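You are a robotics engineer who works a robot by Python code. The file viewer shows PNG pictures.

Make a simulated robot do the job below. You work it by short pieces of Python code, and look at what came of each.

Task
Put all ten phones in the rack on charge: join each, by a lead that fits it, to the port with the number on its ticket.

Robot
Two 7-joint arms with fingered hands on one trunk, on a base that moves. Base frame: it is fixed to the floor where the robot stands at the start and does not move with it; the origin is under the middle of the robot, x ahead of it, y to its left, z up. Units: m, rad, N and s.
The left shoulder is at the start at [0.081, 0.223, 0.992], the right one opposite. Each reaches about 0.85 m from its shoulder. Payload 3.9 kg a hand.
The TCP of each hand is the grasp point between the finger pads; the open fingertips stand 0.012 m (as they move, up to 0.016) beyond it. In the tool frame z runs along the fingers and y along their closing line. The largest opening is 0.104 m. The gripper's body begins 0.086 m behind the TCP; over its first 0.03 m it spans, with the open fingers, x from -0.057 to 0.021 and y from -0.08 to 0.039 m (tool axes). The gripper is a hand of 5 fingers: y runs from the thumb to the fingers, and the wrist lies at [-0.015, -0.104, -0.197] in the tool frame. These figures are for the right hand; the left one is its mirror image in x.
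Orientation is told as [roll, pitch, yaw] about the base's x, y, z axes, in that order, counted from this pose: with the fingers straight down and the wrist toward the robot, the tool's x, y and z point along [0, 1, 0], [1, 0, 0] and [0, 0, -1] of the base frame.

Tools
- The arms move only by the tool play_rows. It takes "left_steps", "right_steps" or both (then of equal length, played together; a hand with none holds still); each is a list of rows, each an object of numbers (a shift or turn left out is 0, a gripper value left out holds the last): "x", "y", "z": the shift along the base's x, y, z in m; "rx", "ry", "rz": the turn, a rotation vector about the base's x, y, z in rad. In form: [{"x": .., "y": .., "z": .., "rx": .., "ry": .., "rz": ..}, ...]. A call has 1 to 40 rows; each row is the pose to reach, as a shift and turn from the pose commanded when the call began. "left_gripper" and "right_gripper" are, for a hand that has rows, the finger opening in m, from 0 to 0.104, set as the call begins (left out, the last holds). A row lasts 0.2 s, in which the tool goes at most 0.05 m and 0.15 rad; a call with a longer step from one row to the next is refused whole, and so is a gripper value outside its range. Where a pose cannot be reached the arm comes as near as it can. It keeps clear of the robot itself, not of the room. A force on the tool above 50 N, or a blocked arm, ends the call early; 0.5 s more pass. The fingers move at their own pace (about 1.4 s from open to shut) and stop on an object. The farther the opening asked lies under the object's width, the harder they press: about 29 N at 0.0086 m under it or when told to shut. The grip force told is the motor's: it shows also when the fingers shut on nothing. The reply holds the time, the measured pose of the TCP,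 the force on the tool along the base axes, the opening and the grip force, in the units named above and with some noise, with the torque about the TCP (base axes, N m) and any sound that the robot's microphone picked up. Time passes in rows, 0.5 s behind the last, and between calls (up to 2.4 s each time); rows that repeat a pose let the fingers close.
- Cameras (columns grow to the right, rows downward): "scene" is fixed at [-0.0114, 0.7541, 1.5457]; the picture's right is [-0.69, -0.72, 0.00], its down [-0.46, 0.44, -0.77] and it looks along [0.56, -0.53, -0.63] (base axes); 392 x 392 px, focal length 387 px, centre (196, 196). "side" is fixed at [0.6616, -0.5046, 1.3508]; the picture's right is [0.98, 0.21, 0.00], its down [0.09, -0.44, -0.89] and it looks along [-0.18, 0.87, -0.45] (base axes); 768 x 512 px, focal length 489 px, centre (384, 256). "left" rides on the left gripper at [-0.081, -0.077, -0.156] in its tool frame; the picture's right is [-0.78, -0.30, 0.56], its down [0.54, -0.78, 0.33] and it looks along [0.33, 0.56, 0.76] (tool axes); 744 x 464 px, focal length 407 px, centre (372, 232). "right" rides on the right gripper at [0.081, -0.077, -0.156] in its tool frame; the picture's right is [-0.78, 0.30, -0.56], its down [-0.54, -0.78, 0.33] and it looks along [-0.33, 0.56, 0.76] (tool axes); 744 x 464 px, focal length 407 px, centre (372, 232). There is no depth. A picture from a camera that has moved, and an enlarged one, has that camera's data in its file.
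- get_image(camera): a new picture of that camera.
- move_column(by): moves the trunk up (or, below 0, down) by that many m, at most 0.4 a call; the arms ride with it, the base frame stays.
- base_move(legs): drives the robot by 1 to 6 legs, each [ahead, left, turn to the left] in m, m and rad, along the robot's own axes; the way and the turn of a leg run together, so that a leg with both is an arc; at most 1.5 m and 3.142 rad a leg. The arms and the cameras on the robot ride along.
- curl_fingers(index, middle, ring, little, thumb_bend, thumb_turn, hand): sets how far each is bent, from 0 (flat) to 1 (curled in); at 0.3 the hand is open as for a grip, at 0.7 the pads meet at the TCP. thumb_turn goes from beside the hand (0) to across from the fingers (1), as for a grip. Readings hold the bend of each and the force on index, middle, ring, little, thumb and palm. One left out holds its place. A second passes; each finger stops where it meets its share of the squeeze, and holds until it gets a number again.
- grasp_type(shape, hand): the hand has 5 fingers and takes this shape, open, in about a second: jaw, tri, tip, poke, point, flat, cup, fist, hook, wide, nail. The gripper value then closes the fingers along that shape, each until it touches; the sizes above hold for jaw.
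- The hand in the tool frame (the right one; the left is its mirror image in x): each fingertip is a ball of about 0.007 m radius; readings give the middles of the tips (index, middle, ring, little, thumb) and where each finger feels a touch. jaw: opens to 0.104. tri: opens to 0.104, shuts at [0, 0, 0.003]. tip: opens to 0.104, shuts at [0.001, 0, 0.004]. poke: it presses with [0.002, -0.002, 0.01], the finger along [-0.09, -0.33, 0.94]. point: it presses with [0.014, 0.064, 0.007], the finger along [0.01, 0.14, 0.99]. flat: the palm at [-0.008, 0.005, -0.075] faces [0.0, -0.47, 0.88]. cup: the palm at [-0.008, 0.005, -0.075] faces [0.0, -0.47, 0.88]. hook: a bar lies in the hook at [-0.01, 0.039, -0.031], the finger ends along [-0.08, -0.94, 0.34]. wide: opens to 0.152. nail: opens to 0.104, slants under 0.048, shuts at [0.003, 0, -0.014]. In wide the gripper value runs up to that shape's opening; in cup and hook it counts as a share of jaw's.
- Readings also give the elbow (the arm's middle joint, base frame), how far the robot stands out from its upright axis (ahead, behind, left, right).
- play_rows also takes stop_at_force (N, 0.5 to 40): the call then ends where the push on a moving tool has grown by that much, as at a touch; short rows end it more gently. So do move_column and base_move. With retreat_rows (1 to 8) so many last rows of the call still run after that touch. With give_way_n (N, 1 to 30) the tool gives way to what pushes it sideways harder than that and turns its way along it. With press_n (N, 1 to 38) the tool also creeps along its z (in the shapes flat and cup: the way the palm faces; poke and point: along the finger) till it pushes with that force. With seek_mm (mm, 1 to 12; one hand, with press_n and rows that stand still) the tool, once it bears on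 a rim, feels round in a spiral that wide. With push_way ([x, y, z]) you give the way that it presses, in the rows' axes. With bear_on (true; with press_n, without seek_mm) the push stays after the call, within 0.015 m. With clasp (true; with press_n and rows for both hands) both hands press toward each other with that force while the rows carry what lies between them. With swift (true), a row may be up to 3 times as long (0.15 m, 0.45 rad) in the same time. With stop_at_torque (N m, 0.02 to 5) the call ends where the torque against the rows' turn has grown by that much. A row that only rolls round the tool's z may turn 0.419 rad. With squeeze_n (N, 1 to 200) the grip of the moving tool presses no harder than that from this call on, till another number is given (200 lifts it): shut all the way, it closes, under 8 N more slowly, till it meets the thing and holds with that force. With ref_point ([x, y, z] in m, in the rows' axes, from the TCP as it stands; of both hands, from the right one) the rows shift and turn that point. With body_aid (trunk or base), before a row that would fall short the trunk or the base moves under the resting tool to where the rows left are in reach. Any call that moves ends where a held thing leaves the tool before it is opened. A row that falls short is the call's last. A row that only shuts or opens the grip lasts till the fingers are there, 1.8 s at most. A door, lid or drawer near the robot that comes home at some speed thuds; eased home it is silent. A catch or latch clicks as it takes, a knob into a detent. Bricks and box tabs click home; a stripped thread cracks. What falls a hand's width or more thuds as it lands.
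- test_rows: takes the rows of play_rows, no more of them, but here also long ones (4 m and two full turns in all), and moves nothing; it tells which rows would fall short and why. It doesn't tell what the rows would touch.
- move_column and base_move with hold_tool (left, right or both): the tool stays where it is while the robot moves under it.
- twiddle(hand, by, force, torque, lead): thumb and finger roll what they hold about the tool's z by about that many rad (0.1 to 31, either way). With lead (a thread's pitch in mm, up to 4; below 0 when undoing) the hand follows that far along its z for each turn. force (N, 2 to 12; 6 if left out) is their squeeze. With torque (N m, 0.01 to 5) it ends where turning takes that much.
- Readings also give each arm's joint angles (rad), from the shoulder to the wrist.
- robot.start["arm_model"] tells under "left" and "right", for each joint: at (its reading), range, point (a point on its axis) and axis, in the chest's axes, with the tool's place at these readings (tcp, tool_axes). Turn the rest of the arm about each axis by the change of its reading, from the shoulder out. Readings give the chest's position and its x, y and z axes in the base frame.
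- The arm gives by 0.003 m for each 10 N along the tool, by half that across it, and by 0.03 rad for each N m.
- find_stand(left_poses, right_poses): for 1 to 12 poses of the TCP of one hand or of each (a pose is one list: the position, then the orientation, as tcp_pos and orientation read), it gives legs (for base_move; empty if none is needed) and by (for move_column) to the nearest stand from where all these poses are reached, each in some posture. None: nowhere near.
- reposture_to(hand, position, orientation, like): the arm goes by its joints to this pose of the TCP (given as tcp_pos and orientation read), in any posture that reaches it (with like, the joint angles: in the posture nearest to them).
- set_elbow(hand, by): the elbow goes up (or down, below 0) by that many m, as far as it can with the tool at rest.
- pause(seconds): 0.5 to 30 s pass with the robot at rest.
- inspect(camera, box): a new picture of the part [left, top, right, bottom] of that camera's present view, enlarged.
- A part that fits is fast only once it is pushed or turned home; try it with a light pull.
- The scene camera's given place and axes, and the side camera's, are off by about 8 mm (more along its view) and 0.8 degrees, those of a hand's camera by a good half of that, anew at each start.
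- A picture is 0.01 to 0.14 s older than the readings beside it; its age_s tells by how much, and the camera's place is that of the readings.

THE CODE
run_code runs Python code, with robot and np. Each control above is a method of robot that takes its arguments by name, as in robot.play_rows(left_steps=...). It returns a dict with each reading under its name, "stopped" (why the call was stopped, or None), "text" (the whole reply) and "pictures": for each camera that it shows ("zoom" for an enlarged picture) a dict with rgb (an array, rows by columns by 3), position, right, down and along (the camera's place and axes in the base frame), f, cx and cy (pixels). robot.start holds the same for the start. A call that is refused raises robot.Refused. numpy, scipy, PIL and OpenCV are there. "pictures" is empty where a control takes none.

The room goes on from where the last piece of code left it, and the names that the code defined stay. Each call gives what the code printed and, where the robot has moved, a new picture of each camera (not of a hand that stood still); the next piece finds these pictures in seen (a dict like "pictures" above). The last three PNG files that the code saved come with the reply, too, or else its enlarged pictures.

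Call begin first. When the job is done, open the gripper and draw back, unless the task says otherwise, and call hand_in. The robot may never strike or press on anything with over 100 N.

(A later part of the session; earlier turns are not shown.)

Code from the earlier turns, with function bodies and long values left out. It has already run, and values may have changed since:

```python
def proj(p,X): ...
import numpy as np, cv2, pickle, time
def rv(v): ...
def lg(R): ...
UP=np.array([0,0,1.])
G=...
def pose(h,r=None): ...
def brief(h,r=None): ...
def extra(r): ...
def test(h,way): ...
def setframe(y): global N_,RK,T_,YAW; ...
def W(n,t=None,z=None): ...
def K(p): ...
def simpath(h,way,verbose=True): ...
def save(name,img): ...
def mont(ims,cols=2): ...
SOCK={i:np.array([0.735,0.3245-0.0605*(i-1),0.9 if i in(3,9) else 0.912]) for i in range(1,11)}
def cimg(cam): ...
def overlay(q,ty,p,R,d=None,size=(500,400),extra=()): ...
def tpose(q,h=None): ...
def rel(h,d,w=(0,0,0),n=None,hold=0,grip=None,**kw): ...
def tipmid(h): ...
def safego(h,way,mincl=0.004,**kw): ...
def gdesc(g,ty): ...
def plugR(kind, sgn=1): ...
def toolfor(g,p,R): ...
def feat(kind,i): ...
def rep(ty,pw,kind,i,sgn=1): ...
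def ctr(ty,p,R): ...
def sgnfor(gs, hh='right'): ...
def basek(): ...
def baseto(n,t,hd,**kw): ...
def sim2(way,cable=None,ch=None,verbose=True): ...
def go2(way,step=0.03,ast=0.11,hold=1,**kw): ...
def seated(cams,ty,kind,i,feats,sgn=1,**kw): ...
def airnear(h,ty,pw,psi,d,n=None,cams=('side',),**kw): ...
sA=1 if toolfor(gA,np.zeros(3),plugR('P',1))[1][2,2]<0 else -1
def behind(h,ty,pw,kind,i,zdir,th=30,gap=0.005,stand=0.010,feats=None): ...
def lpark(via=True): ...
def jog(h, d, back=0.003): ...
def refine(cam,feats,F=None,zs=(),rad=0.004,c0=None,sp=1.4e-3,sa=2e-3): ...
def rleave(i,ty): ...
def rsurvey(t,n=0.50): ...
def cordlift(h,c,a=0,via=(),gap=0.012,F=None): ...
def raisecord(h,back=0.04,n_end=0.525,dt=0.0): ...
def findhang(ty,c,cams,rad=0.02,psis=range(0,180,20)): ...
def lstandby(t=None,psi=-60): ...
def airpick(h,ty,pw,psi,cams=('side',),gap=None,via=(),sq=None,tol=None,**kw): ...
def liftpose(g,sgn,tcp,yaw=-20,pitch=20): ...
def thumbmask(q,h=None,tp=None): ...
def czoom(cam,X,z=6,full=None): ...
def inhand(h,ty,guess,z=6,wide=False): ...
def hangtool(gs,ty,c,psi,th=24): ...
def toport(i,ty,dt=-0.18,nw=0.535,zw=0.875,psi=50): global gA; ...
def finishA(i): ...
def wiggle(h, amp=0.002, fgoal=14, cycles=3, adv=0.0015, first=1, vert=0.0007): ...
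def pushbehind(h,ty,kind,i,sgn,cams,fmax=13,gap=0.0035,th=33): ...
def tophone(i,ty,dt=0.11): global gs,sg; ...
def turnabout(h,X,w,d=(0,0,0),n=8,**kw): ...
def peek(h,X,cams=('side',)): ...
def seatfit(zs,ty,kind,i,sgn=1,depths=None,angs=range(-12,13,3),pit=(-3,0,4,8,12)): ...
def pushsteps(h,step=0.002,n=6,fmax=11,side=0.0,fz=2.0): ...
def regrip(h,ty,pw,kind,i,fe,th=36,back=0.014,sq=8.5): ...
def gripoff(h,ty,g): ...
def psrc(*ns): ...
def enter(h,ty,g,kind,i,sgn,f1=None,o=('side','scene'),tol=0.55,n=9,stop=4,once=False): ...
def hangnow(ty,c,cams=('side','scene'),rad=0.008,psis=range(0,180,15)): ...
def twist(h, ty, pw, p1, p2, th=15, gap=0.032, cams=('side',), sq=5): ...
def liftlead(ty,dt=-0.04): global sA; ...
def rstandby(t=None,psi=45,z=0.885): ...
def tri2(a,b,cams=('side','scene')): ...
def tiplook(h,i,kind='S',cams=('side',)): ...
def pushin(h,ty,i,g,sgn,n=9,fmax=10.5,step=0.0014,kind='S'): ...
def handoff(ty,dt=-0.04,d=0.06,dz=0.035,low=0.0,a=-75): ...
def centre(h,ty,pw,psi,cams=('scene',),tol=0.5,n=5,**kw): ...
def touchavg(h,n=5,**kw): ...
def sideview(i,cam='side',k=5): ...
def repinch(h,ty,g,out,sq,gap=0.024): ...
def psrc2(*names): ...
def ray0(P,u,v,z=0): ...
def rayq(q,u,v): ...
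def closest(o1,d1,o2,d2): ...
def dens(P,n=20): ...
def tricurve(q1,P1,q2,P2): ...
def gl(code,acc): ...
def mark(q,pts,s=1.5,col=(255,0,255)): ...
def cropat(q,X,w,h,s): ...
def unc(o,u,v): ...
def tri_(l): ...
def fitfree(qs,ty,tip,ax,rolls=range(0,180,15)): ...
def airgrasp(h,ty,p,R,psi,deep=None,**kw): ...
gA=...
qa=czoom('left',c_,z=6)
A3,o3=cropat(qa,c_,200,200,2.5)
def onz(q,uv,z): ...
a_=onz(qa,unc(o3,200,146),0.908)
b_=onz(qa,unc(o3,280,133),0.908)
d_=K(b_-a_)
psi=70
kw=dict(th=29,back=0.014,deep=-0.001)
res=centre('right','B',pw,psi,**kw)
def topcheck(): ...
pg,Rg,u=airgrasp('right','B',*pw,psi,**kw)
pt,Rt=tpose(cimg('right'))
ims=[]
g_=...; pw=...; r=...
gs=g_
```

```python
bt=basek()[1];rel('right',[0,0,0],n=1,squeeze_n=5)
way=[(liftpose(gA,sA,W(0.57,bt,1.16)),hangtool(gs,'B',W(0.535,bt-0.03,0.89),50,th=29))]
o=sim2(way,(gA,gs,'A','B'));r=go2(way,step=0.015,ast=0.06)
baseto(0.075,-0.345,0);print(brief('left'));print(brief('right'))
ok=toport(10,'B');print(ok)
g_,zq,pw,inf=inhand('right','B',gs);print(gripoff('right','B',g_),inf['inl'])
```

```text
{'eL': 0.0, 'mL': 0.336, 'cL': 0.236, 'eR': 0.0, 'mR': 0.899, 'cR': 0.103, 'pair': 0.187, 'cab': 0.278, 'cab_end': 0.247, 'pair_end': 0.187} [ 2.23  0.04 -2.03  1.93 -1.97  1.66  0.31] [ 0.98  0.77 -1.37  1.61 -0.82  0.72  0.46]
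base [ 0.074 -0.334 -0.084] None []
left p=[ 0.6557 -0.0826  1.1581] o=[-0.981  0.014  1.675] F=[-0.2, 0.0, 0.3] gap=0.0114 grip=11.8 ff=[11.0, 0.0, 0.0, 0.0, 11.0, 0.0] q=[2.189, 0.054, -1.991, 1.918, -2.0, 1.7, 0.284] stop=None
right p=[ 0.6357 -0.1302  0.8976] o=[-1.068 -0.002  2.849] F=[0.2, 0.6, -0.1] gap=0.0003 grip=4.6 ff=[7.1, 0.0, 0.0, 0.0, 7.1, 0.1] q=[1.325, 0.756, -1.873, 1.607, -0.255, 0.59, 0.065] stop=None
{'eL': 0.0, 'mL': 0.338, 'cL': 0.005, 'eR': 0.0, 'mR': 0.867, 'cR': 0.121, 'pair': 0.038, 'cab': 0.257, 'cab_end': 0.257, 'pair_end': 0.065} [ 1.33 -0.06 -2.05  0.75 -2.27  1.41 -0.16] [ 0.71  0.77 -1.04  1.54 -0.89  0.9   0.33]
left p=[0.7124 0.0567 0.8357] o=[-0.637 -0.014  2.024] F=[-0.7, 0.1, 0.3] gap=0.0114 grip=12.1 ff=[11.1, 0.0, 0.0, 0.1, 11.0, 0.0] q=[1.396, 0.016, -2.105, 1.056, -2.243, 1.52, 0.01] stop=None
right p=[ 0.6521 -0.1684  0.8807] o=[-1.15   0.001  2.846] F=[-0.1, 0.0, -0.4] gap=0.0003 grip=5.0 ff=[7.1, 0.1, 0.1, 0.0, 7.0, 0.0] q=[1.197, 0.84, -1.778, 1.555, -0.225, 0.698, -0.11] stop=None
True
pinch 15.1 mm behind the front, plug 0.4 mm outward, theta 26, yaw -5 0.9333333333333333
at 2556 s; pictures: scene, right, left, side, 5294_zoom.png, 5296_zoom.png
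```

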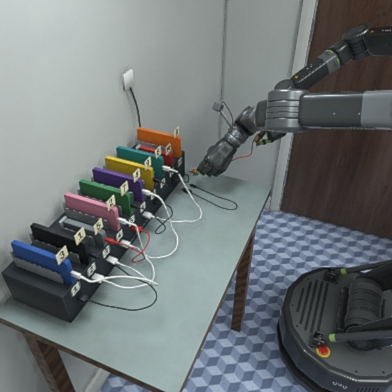

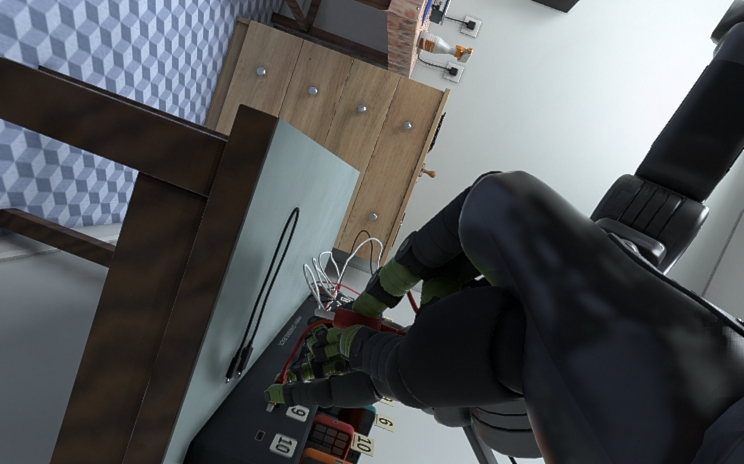

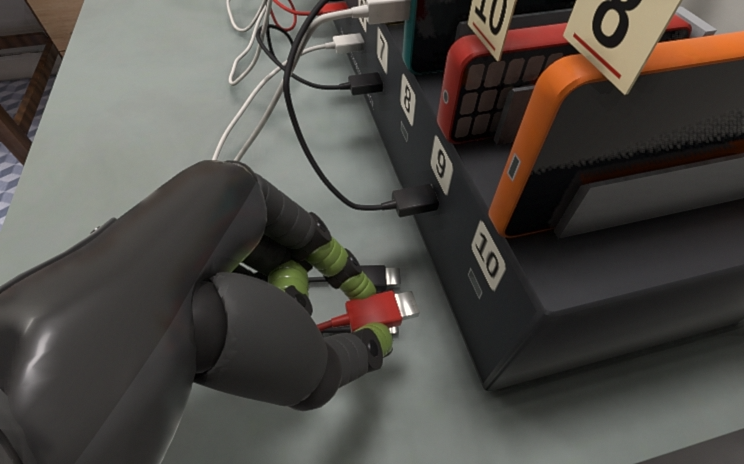

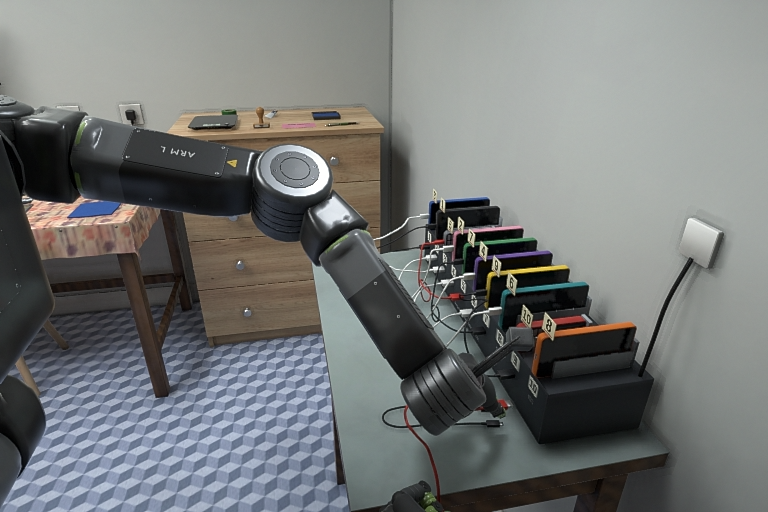

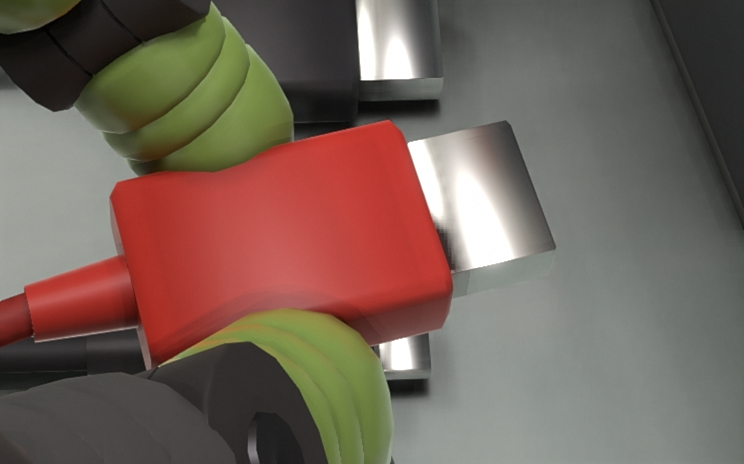

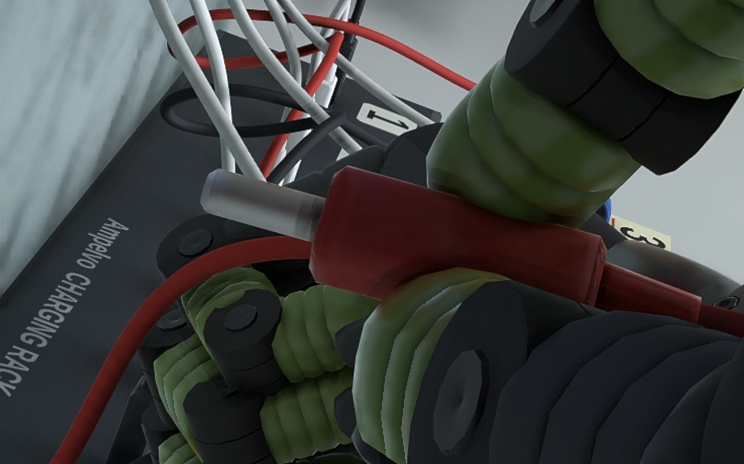

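```python
gs=g_
gA,ok=enter('left','A',gA,'P',10,sA,f1=[('P',10),('P',8),('S',9),('S',10)],o=('side','scene'),tol=0.75,n=10);print(ok,G.ent)
```

```text
0 [-58.3  -4.    4.5] tip [-32.5  -3.2   0.3] rpy [-0.4  0.3  0.8] F [-0.2  0.  -0.2] ff 11.0 inl 0.87 ref 1 sl -0.1 lat 0.0 sc [6.  6.6]
1 [-32.   -0.1   1.8] tip [-7.  -0.6 -1.2] rpy [-0.9 -0.3  0.6] F [ 0.1 -0.1 -0. ] ff 10.7 inl 0.80 ref 1 sl 0.1 lat 0.1 sc [6.6 5.3]
2 [-27.8   0.4   2.5] tip [-3.   0.9 -0.8] rpy [-0.9 -0.4  0.6] F [ 0.  -0.1  0.1] ff 10.7 inl 0.82 ref 1 sl 0.1 lat 0.0 sc [6.3 6.3]
3 [-29.1  -0.1   4.7] tip [-2.7  0.2  0.4] rpy [-1.  -0.5  0.6] F [-0.   0.2  0.2] ff 10.7 inl 0.84 ref 1 sl 0.0 lat 0.0 sc [5.9 6.6]
4 [-22.8  -1.1   4.5] tip [2.3 0.  0.3] rpy [-1.6  1.8  1.5] F [-3.8  0.3  0.1] ff 11.2 inl 0.82 ref 1 sl -0.3 lat 0.1 sc [7.1 6.8]
True (array([2.2677, 0.0086, 0.291 ]), array([-1.5598,  1.7593,  1.5406]), array([-3.8458,  0.3449,  0.11  ]))
at 2568 s; pictures: scene, left, side, a.png
```

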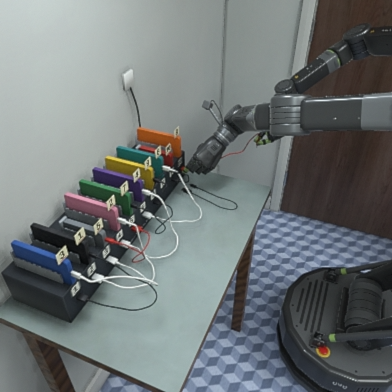

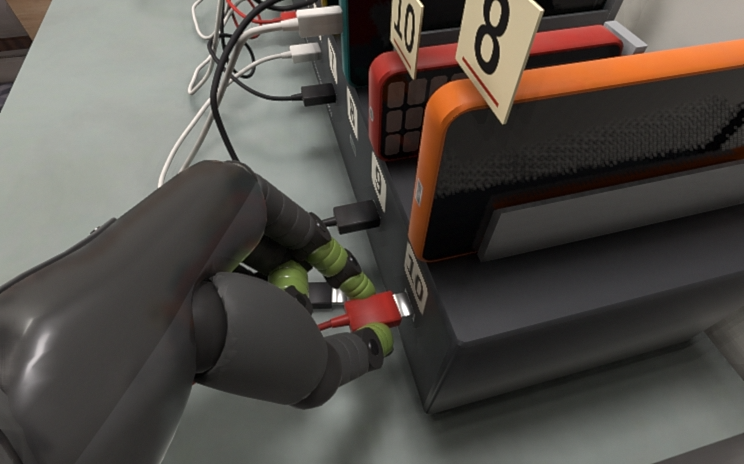

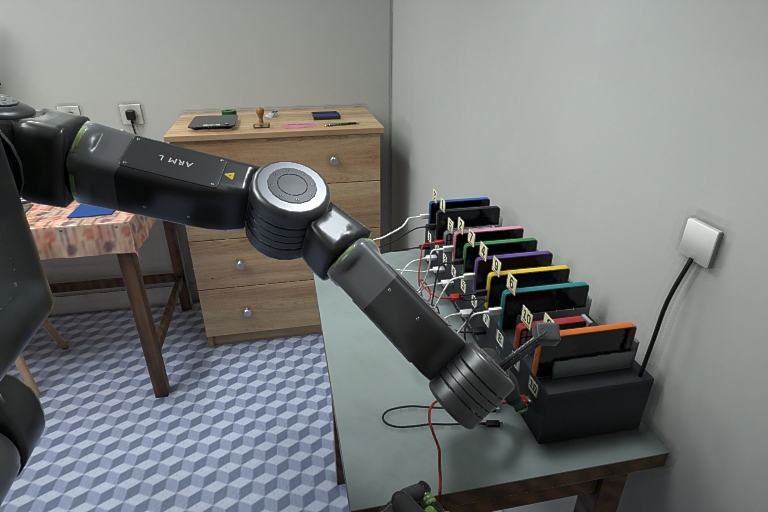

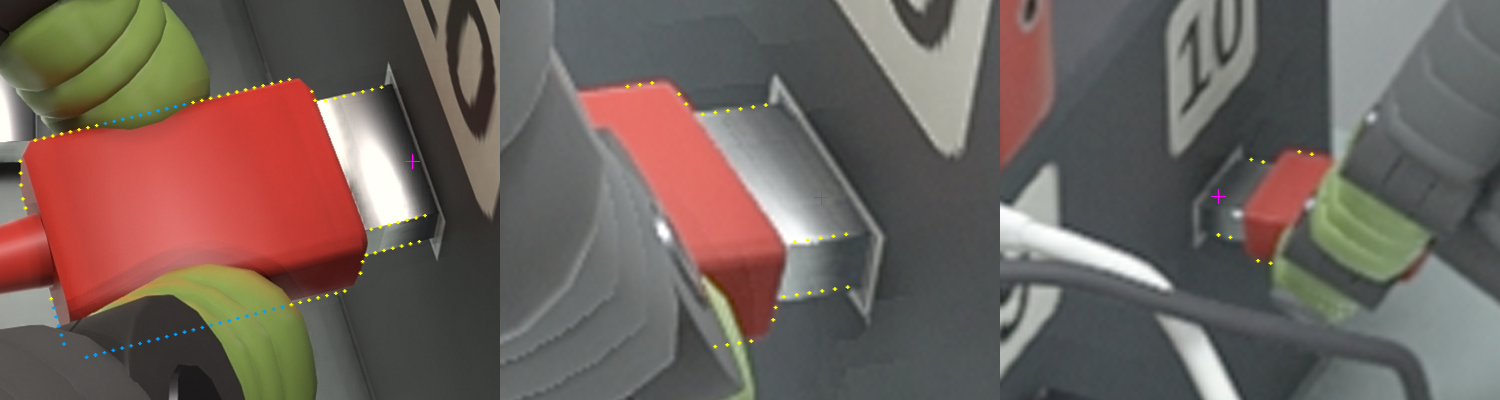

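```python
ok=finishA(10);print(ok);print(brief('left'));print(brief('right'))
```

```text
! ['heard: snap', "stopped in row 18 (left hand): the force on the tool changed by as much as was asked; the commanded pose now lies on the row's line, as far along as the tool got"]
left p=[0.7485 0.076  0.835 ] o=[-0.638 -0.019  2.015] F=[-1.6, -1.8, -0.5] gap=0.0111 grip=11.8 ff=[10.6, 0.1, 0.0, 0.1, 10.9, 0.0] q=[1.248, -0.023, -1.817, 0.78, -2.508, 1.494, -0.234] stop=stopped in row 18 (left hand): the force on the tool changed by as much as was asked; the commanded pose now lies on the row's line, as far along as the tool got [[-0.0011, 0.0119, 0.0043], [-0.0021, -0.013, 0.0032]]
snap True
seated? tip n,t,z [ 8.6  0.6 -0.2]  roll,pitchdown,yaw [-3.5 -0.4  2.5] of 9 inl 0.89 score 12.7
True
left p=[0.7347 0.0694 0.8356] o=[-0.638 -0.019  2.016] F=[0.2, -0.1, -0.7] gap=0.025 grip=0.1 ff=[0.0, 0.0, 0.0, 0.0, 0.0, 0.1] q=[1.255, 0.023, -1.822, 0.901, -2.512, 1.552, -0.182] stop=None
right p=[ 0.6524 -0.1683  0.8804] o=[-1.15   0.001  2.846] F=[0.7, 0.4, -0.2] gap=0.0003 grip=5.0 ff=[7.1, 0.1, 0.0, 0.1, 7.1, 0.1] q=[1.194, 0.836, -1.778, 1.55, -0.225, 0.698, -0.112] stop=None
at 2578 s; pictures: scene, left, side, a.png
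```

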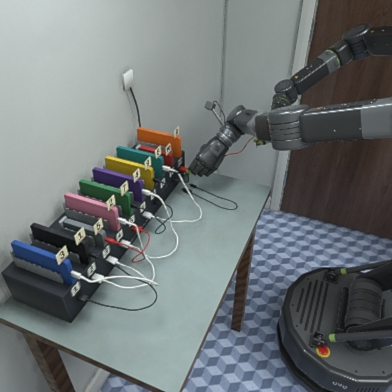

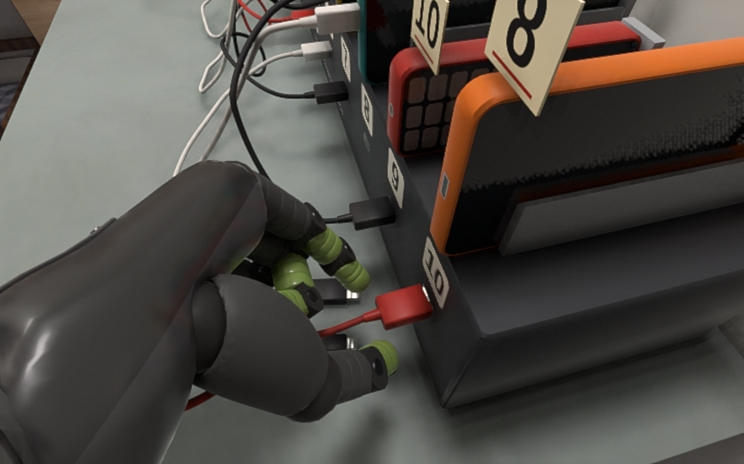

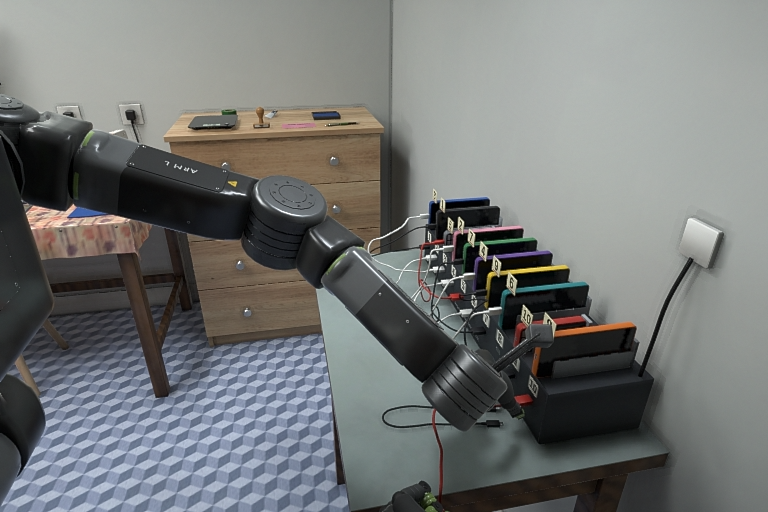

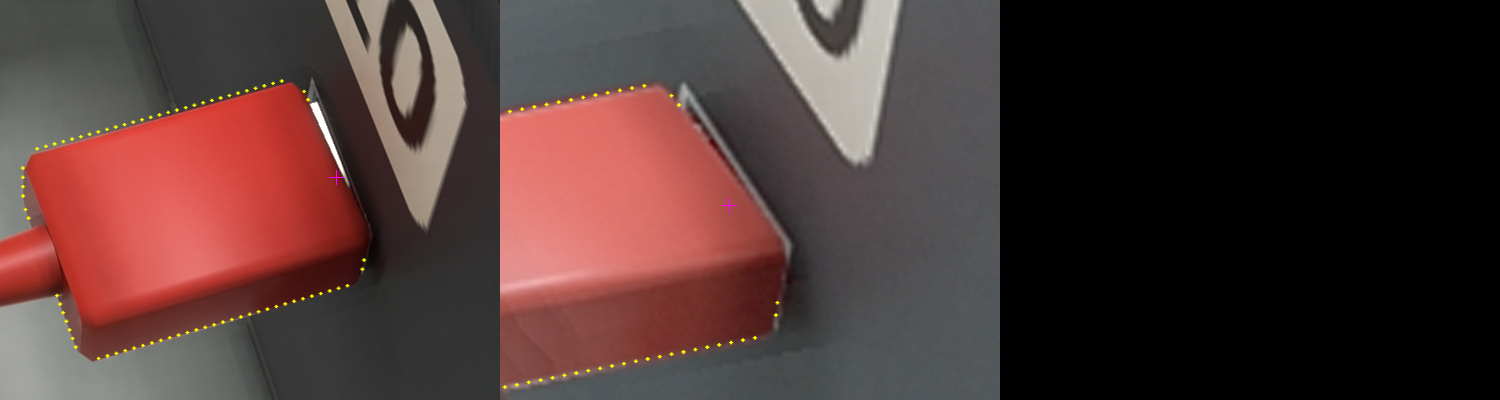

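```python
def flushA(i,fe,sgn,cams=('left','side'),back=0.014):
    h='left';cams=list(cams);kw=dict(sgn=sgn,depths=np.arange(0.007,0.0096,0.0008),angs=(-4,0,4),pit=(-6,-3,0,3))
    if back:rel(h,W(-back,0,0.001),n=4,hold=1,stop_at_force=3)
    pw=seated(cams,'A','P',i,fe,**kw)
    e=behind(h,'A',pw,'P',i,-UP,th=33,gap=0.0035,feats=fe)
    if max(abs(e[1]),abs(e[2]))>0.004:print('odd place');return None
    rel(h,W(0.0004,-e[1],-e[2]),n=3,hold=1)
    for k in range(4):
        r=rel(h,N_*0.003,n=5,hold=2);F=K(np.array(r.get(h+'_mean force',r[h+'_contact_force'])));print('   push',np.round(F,1),r[h+'_finger forces'][::4],extra(r))
        if F[0]<-9.5 or r['stopped']:break
    rel(h,W(-0.008,0,0),n=4,hold=1);rel(h,[0,0,0],n=1,hold=4,grip=0.024);rel(h,W(-0.004,0,0.002),n=2,hold=1,stop_at_force=3)
    return seated(cams,'A','P',i,fe,**kw)
pw=flushA(10,[('P',10),('P',8),('S',9),('S',10)],sA)
```

```text
seated? tip n,t,z [8.5 0.3 0. ]  roll,pitchdown,yaw [-3.  -0.4  3. ] of 9 inl 0.62 score 14.8
off [-4.3  1.3 -0.1]
gap 0.0016 [1.0, 0.7] [[-0.0011, 0.0079, 0.0038], [0.0, -0.0093, 0.003]]
  ! ["stopped in row 5 (left hand): the force on the tool changed by as much as was asked; the commanded pose now lies on the row's line, as far along as the tool got"]
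balls at [-32.1  -2.5   0.2] True [[-0.0021, 0.0025, 0.0065], None, None, None, [-0.0011, -0.0022, 0.005]]
   push [-4.7  0.6  0.6] [4.1, 1.9] []
   push [-9.6  1.   0.7] [8.0, 2.6] []
seated? tip n,t,z [ 8.6 -0.4  0.3]  roll,pitchdown,yaw [-1.6 -2.9 -0.9] of 9 inl 0.66 score 14.3
at 2601 s; pictures: scene, left, side, a.png
```

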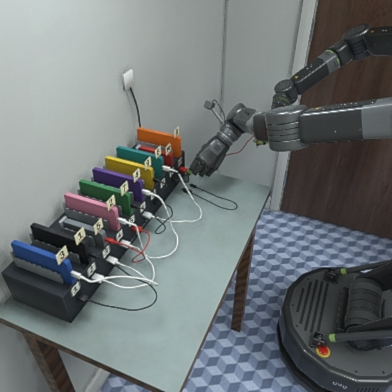

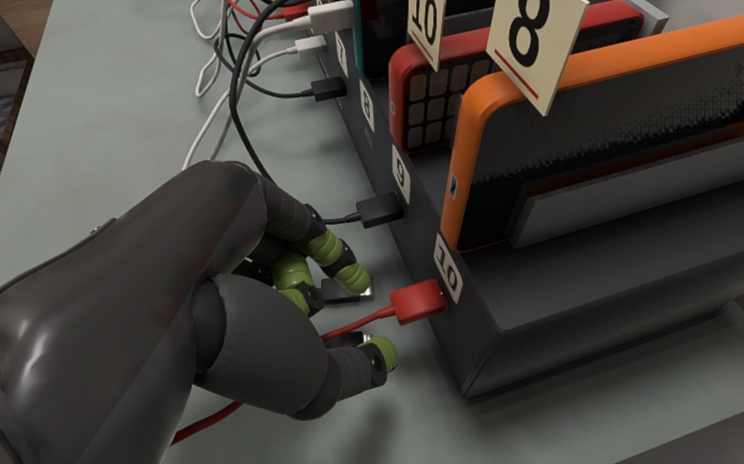

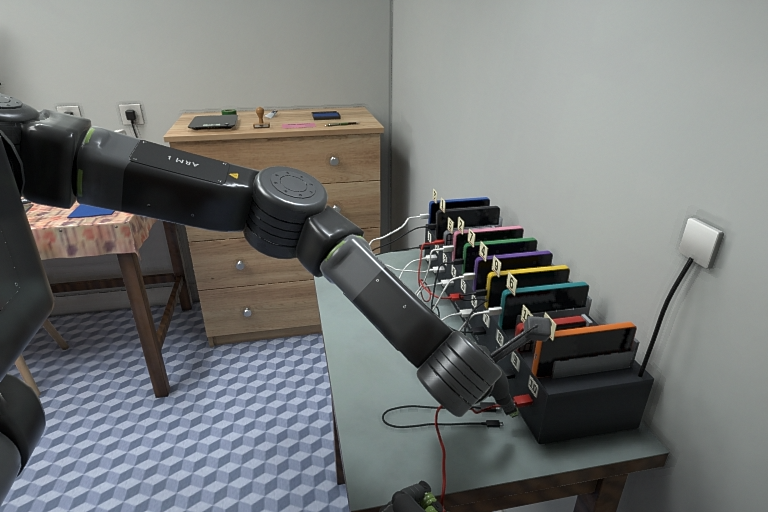

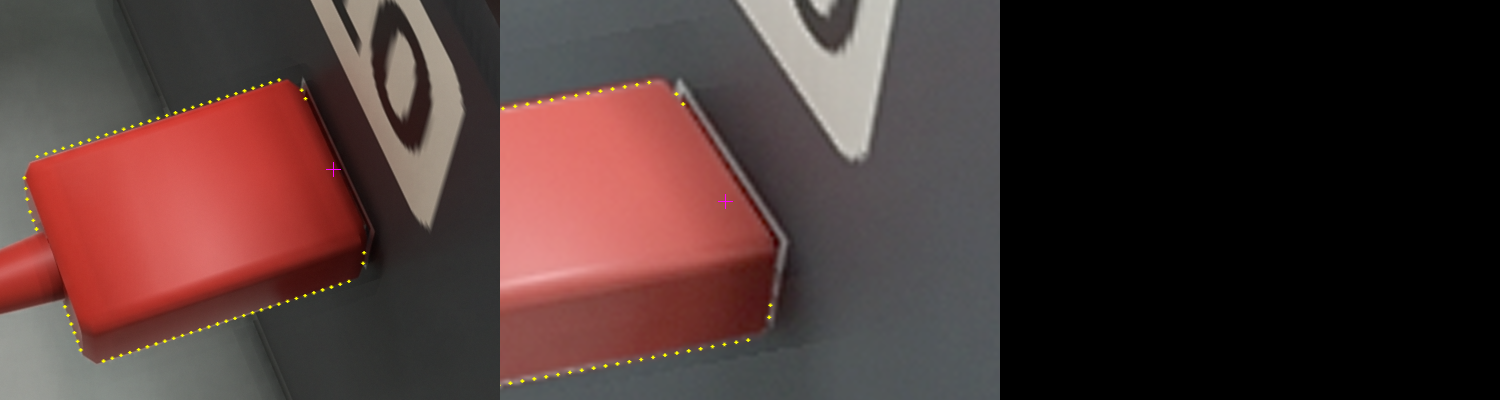

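```python
G.clip=None
rel('left',W(-0.015,0,0.004),n=3,hold=1,stop_at_force=3)
lpark();print(brief('left'))
gs,zq,pw,inf=inhand('right','B',gs,wide=True);print(gripoff('right','B',gs),gdesc(gs,'B'),inf['inl'])
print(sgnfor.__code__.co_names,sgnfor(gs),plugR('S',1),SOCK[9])
sg=sgnfor(gs);Rin=toolfor(gs,feat('S',9),plugR('S',sg))[1];pr_,Rr_=pose('right');print(K(Rin[:,2]),K(Rin[:,1]))
way=[(W(0.56,-0.37,0.93),rv(lg(Rin@Rr_.T)*0.5)@Rr_),(W(0.59,-0.34,0.965),Rin)]
print(test('right',way)[:100]);res=simpath('right',way)
```

```text
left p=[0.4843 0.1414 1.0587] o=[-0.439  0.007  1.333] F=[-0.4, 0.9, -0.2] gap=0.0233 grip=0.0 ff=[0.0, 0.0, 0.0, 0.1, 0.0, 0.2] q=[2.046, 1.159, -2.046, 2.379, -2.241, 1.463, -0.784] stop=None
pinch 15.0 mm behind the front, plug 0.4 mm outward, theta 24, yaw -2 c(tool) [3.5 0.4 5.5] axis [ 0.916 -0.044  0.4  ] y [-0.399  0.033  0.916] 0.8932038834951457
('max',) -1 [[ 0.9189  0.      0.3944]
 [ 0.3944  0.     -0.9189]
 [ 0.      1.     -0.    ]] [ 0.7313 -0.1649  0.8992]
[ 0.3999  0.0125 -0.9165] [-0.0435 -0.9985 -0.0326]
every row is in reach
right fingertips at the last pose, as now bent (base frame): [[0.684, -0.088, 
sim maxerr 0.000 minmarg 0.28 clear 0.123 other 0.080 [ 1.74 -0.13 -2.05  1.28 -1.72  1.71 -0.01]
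at 2606 s; pictures: scene, left, side, 5414_zoom.png
```

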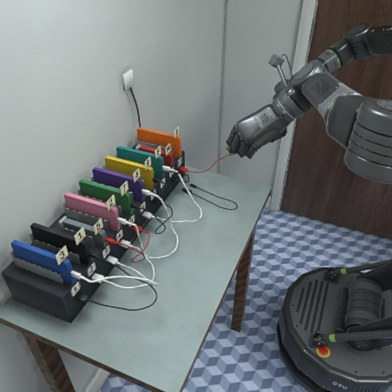

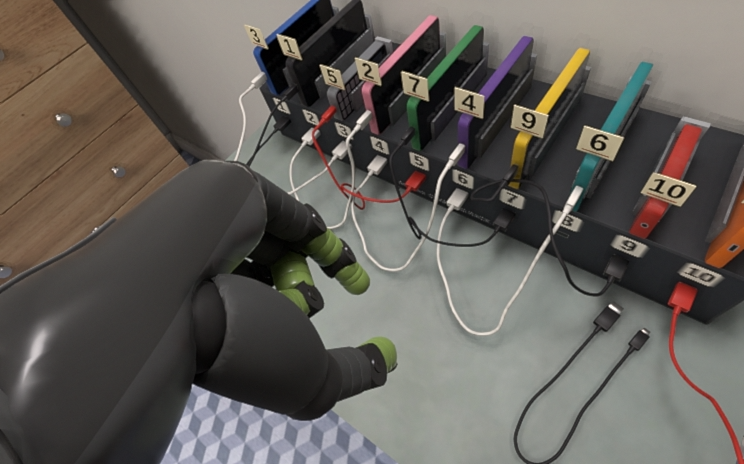

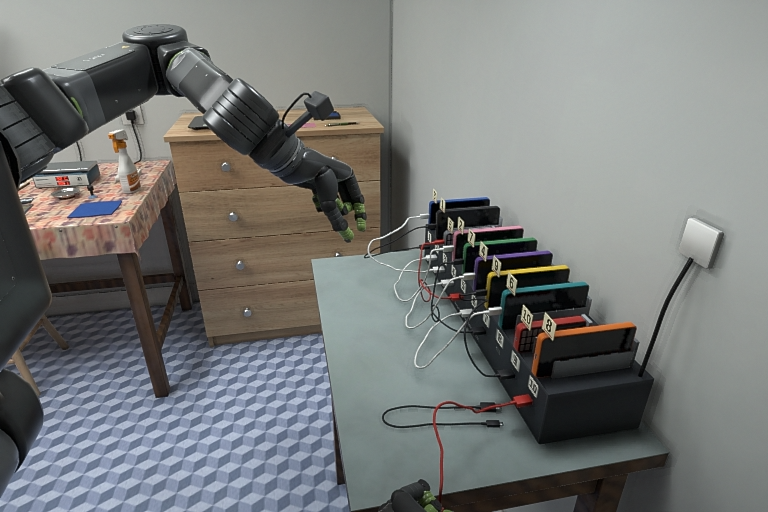

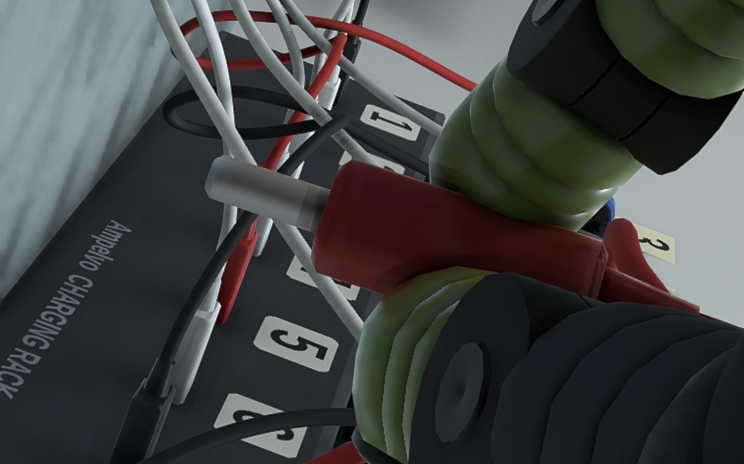

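```python
r=safego('right',way,ast=0.08,hold=1);print(brief('right'))
baseto(0.075,-0.19,0);baseto(0.075,-0.055,0,hold_tool='right');print(K(pose('right')[0]))
gs,zq,pw,inf=inhand('right','B',gs,wide=True);print(gripoff('right','B',gs),round(inf['inl'],2));sg=sgnfor(gs)
way=[toolfor(gs,feat('S',9)+W(-0.075,0,0.025),plugR('S',sg)),toolfor(gs,feat('S',9)-N_*0.04,plugR('S',sg))];Rin=toolfor(gs,feat('S',9),plugR('S',sg))
res=simpath('right',way+[Rin]);print(test('right',way+[Rin])[:60],np.round(res[:,2],3))
```

```text
right p=[ 0.679  -0.0814  0.9646] o=[ 0.409  0.034 -1.209] F=[-0.3, 0.6, 0.3] gap=0.0003 grip=4.5 ff=[6.8, 0.1, 0.0, 0.0, 6.9, 0.0] q=[1.625, -0.066, -1.906, 1.29, -1.887, 1.82, -0.04] stop=None
base [ 0.077 -0.187 -0.084] None []
base [ 0.075 -0.054  0.146] None []
[ 0.5916 -0.1975  0.9638]
pinch 15.3 mm behind the front, plug 0.5 mm outward, theta 25, yaw -2 0.96
sim maxerr 0.000 minmarg 0.34 clear 0.007 other 0.188 [ 1.46 -0.06 -2.    0.74 -2.07  1.53 -0.45]
every row is in reach
right fingertips at the last pose, as  [0.106 0.082 0.064 0.047 0.027 0.007]
at 2620 s; pictures: scene, right, left, side, 5422_zoom.png
```

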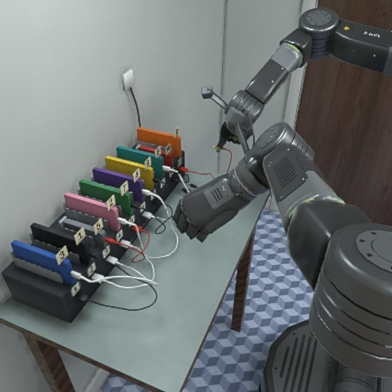

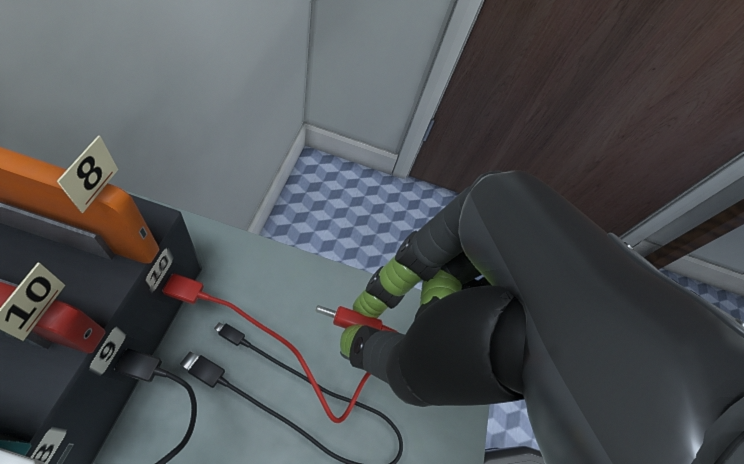

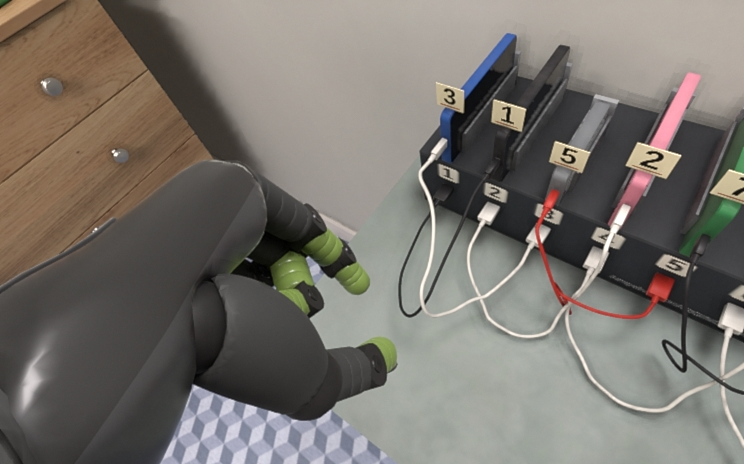

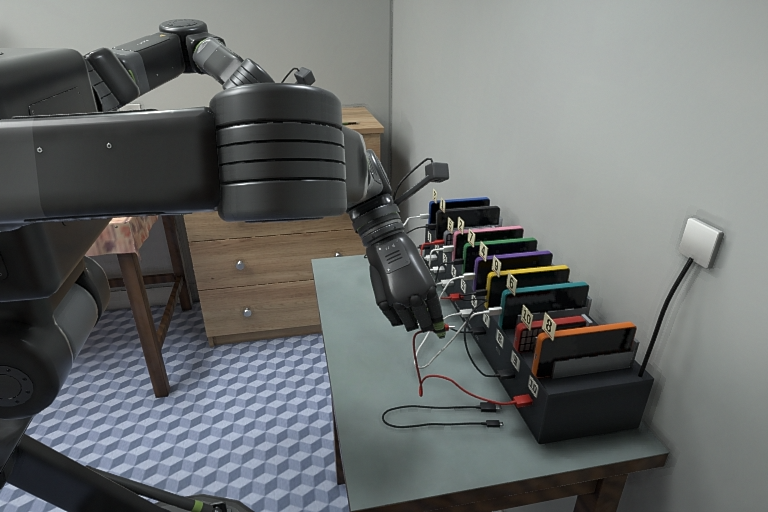

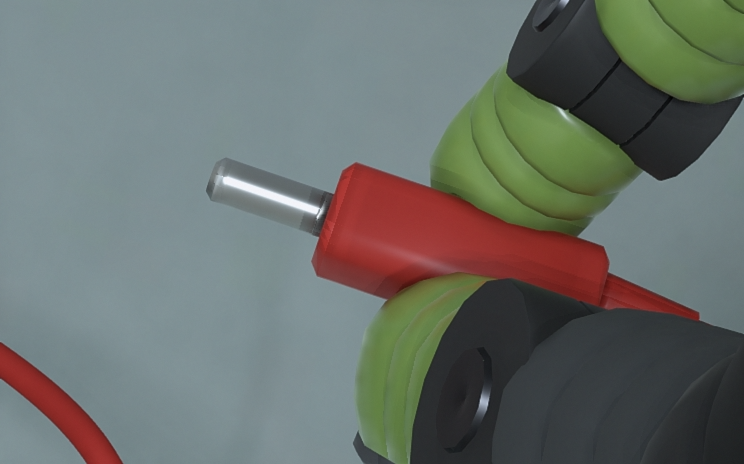

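```python
r=safego('right',way,ast=0.08,hold=1,stop_at_force=4);print(brief('right'))
G.c1=np.zeros(6);G.only=0.0015;G.clip=SOCK[9][0]
gs,zq,pw,inf=inhand('right','B',gs,wide=True);print(gripoff('right','B',gs),round(inf['inl'],2),rep('B',pw,'S',9,sg))
fe=[('S',9),('S',10),('P',8)]
gs,ok=enter('right','B',gs,'S',9,sg,f1=fe,o=('side',),once=True,tol=0.6,stop=3,n=3);print(ok,G.ent,gripoff('right','B',gs))
```

```text
right p=[0.6855 0.1171 0.9029] o=[ 0.431 -0.03  -1.192] F=[-0.3, 0.2, 0.0] gap=0.0003 grip=4.8 ff=[6.8, 0.0, 0.0, 0.1, 6.9, 0.0] q=[1.52, 0.035, -2.035, 1.051, -2.04, 1.592, -0.271] stop=None
pinch 14.9 mm behind the front, plug 0.1 mm outward, theta 32, yaw 0 0.87 tip n,t,z [-29.6  -0.4  -2.4]  roll,pitchdown,yaw [ 0.1  7.9 -2.1]
0 [-55.2   2.2   3.7] tip [-30.5   1.   -1.9] rpy [ 0.4  7.5 -2. ] F [-0.2  0.2  0.2] ff 6.9 inl 0.88 ref 1 sl -1.5 lat 0.1 sc [7.2]
1 [-31.   -2.3   2.4] tip [-6.6 -1.1 -0.6] rpy [-0.9 -0.5  0.5] F [ 0.1 -0.2  0. ] ff 7.0 inl 0.95 ref 1 sl -0.9 lat 0.1 sc [7.2]
2 [-27.7   0.1   3.7] tip [-2.9  1.1  0.3] rpy [-0.4 -1.9  0.9] F [-0.3  0.1 -0.2] ff 6.9 inl 0.92 ref 0 sl -1.7 lat 1.0 sc [7.1]
False (array([-2.879 ,  1.1051,  0.2586]), array([-0.4304, -1.9174,  0.9492]), array([-0.2902,  0.0593, -0.2   ])) pinch 14.9 mm behind the front, plug 0.1 mm outward, theta 30, yaw -1
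at 2631 s; pictures: scene, right, side, a.png
```

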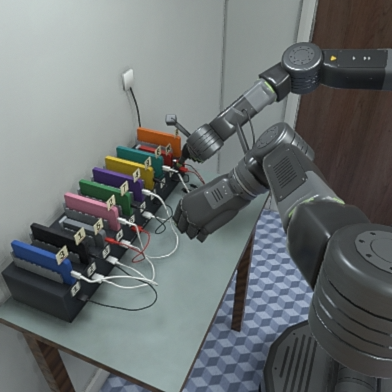

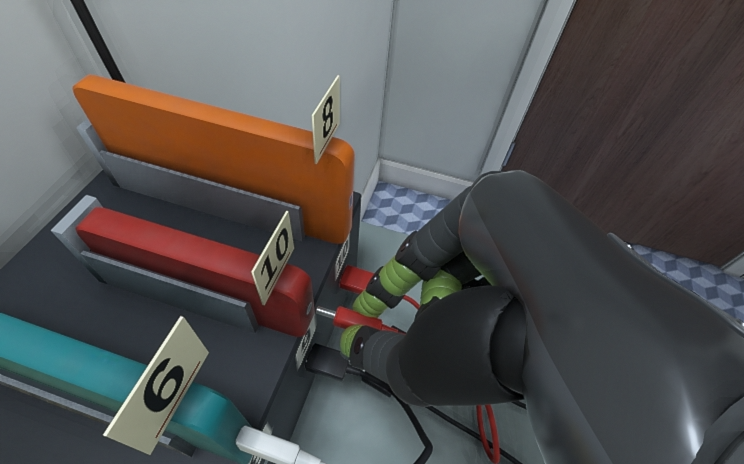

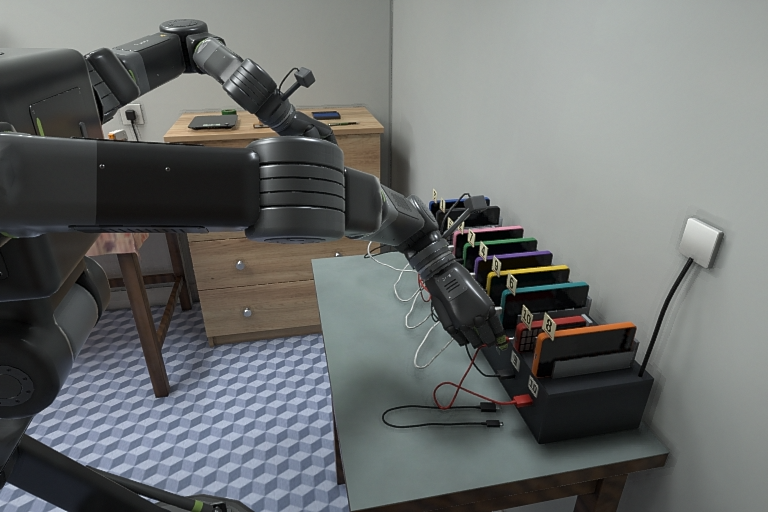

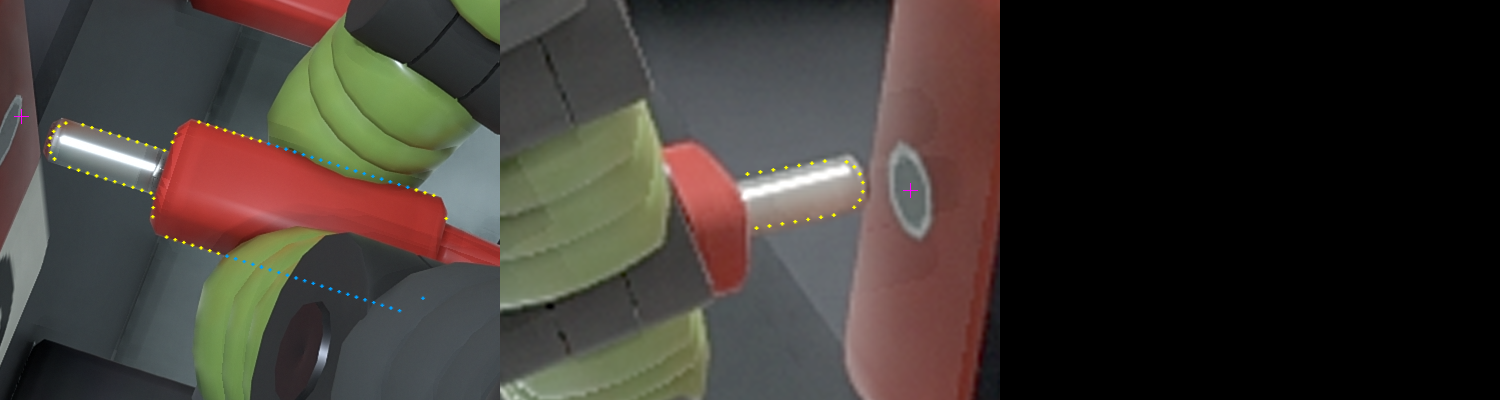

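```python
X=feat('S',9)
q1=czoom('right',X-N_*0.004,z=6);q2=czoom('side',X-N_*0.004,z=6)
A1,o1=cropat(q1,X-N_*0.004,240,200,3);A2,o2=cropat(q2,X-N_*0.004,120,100,6)
save('a.png',np.hstack([A1,A2]))
for q,o_ in ((q1,o1),(q2,o2)):
    uv=proj(q,np.array([X,X+N_*1e-3,X+T_*1e-3,X+UP*1e-3]));print((uv[0]-o_[:2])*o_[2],np.round((uv[1:]-uv[0])*o_[2],1).tolist())
```

```text
[218.9189 255.664 ] [[-35.7, -11.3], [-14.6, 33.3], [-2.1, -16.9]]
[450.2214 292.4031] [[21.8, -2.8], [-10.2, -13.8], [2.9, -19.2]]
at 2631 s; pictures: a.png
```

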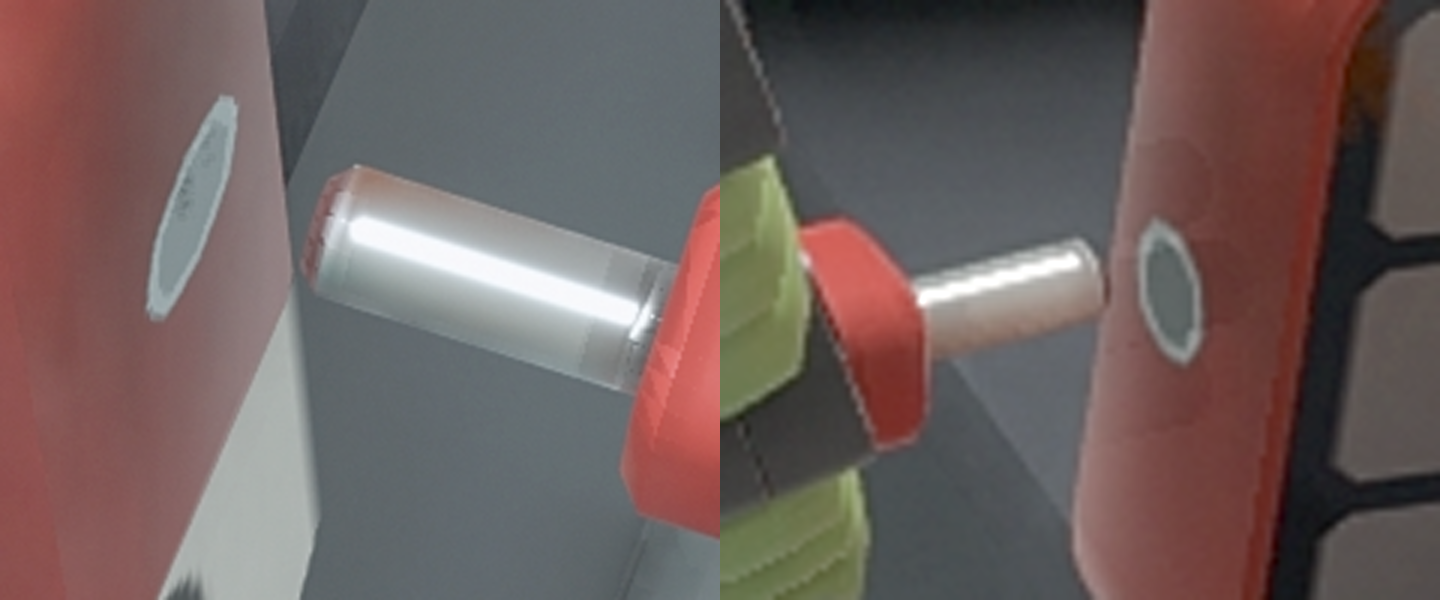

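```python
rel('right',W(0.0015,0,-0.0006),T_*np.radians(1.7),n=3,hold=2)
def pair(i,dn=0.003):
    X=feat('S',i);q1=czoom('right',X-N_*dn,z=6);q2=czoom('side',X-N_*dn,z=6)
    A1,o1=cropat(q1,X-N_*dn,240,200,3);A2,o2=cropat(q2,X-N_*dn,120,100,6);G.J=[]
    for q,o_ in ((q1,o1),(q2,o2)):
        uv=proj(q,np.array([X,X+N_*1e-3,X+T_*1e-3,X+UP*1e-3]));G.J.append(((uv[1:]-uv[0])*o_[2]).T)
    return np.hstack([A1,A2])
def solved(d1,d2):return np.round(np.linalg.lstsq(np.vstack(G.J),np.r_[d1,d2],rcond=None)[0],2)
save('a.png',pair(9))
```

```text
at 2632 s; pictures: scene, side, a.png
```

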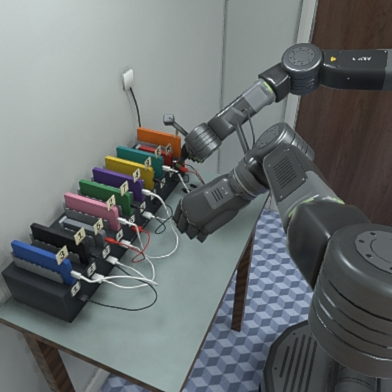

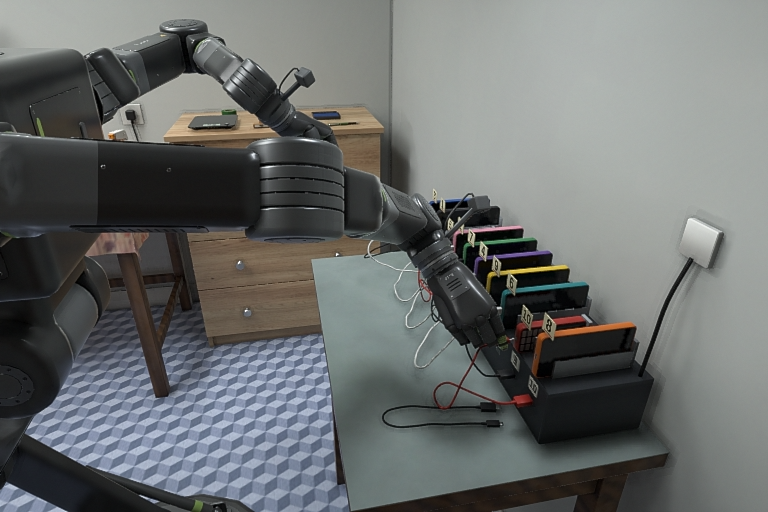

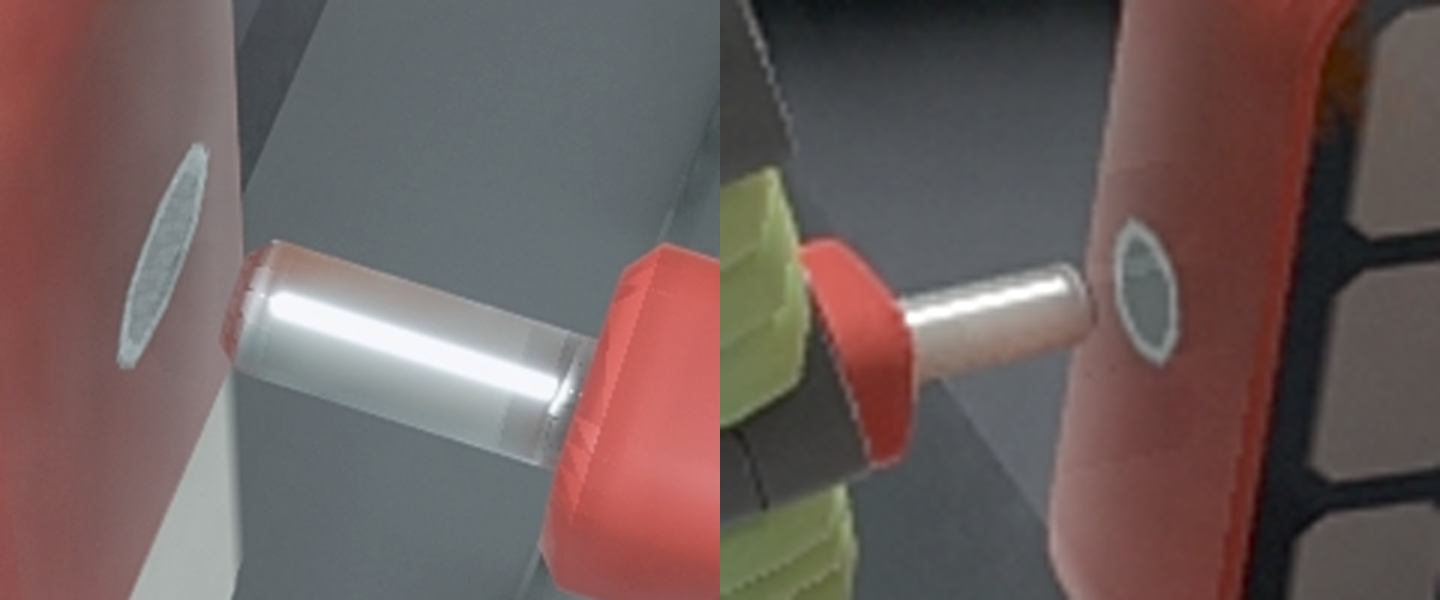

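```python
print(solved((76,44),(-61,10)))
def tilt(s1,s2):
    A=[];b=[]
    for J,s in zip(G.J,(s1,s2)):
        nrm=np.array([-np.sin(np.radians(s)),np.cos(np.radians(s))]);v=nrm@J;A.append(v[1:]);b.append(-v[0])
    return np.round(np.degrees(np.linalg.solve(A,b)),1)
print('yaw left, nose up',tilt(17.0,-14.0))
g_,zq,pw,inf=inhand('right','B',gs);print(rep('B',pw,'S',9,sg),inf['inl'])
```

```text
[-2.33  0.37 -0.38]
yaw left, nose up [3.5 5.1]
tip n,t,z [0.2 1.4 0.8]  roll,pitchdown,yaw [-1.5 -7.   3.8] 0.9886363636363636
at 2632 s; pictures: 5465_zoom.png
```

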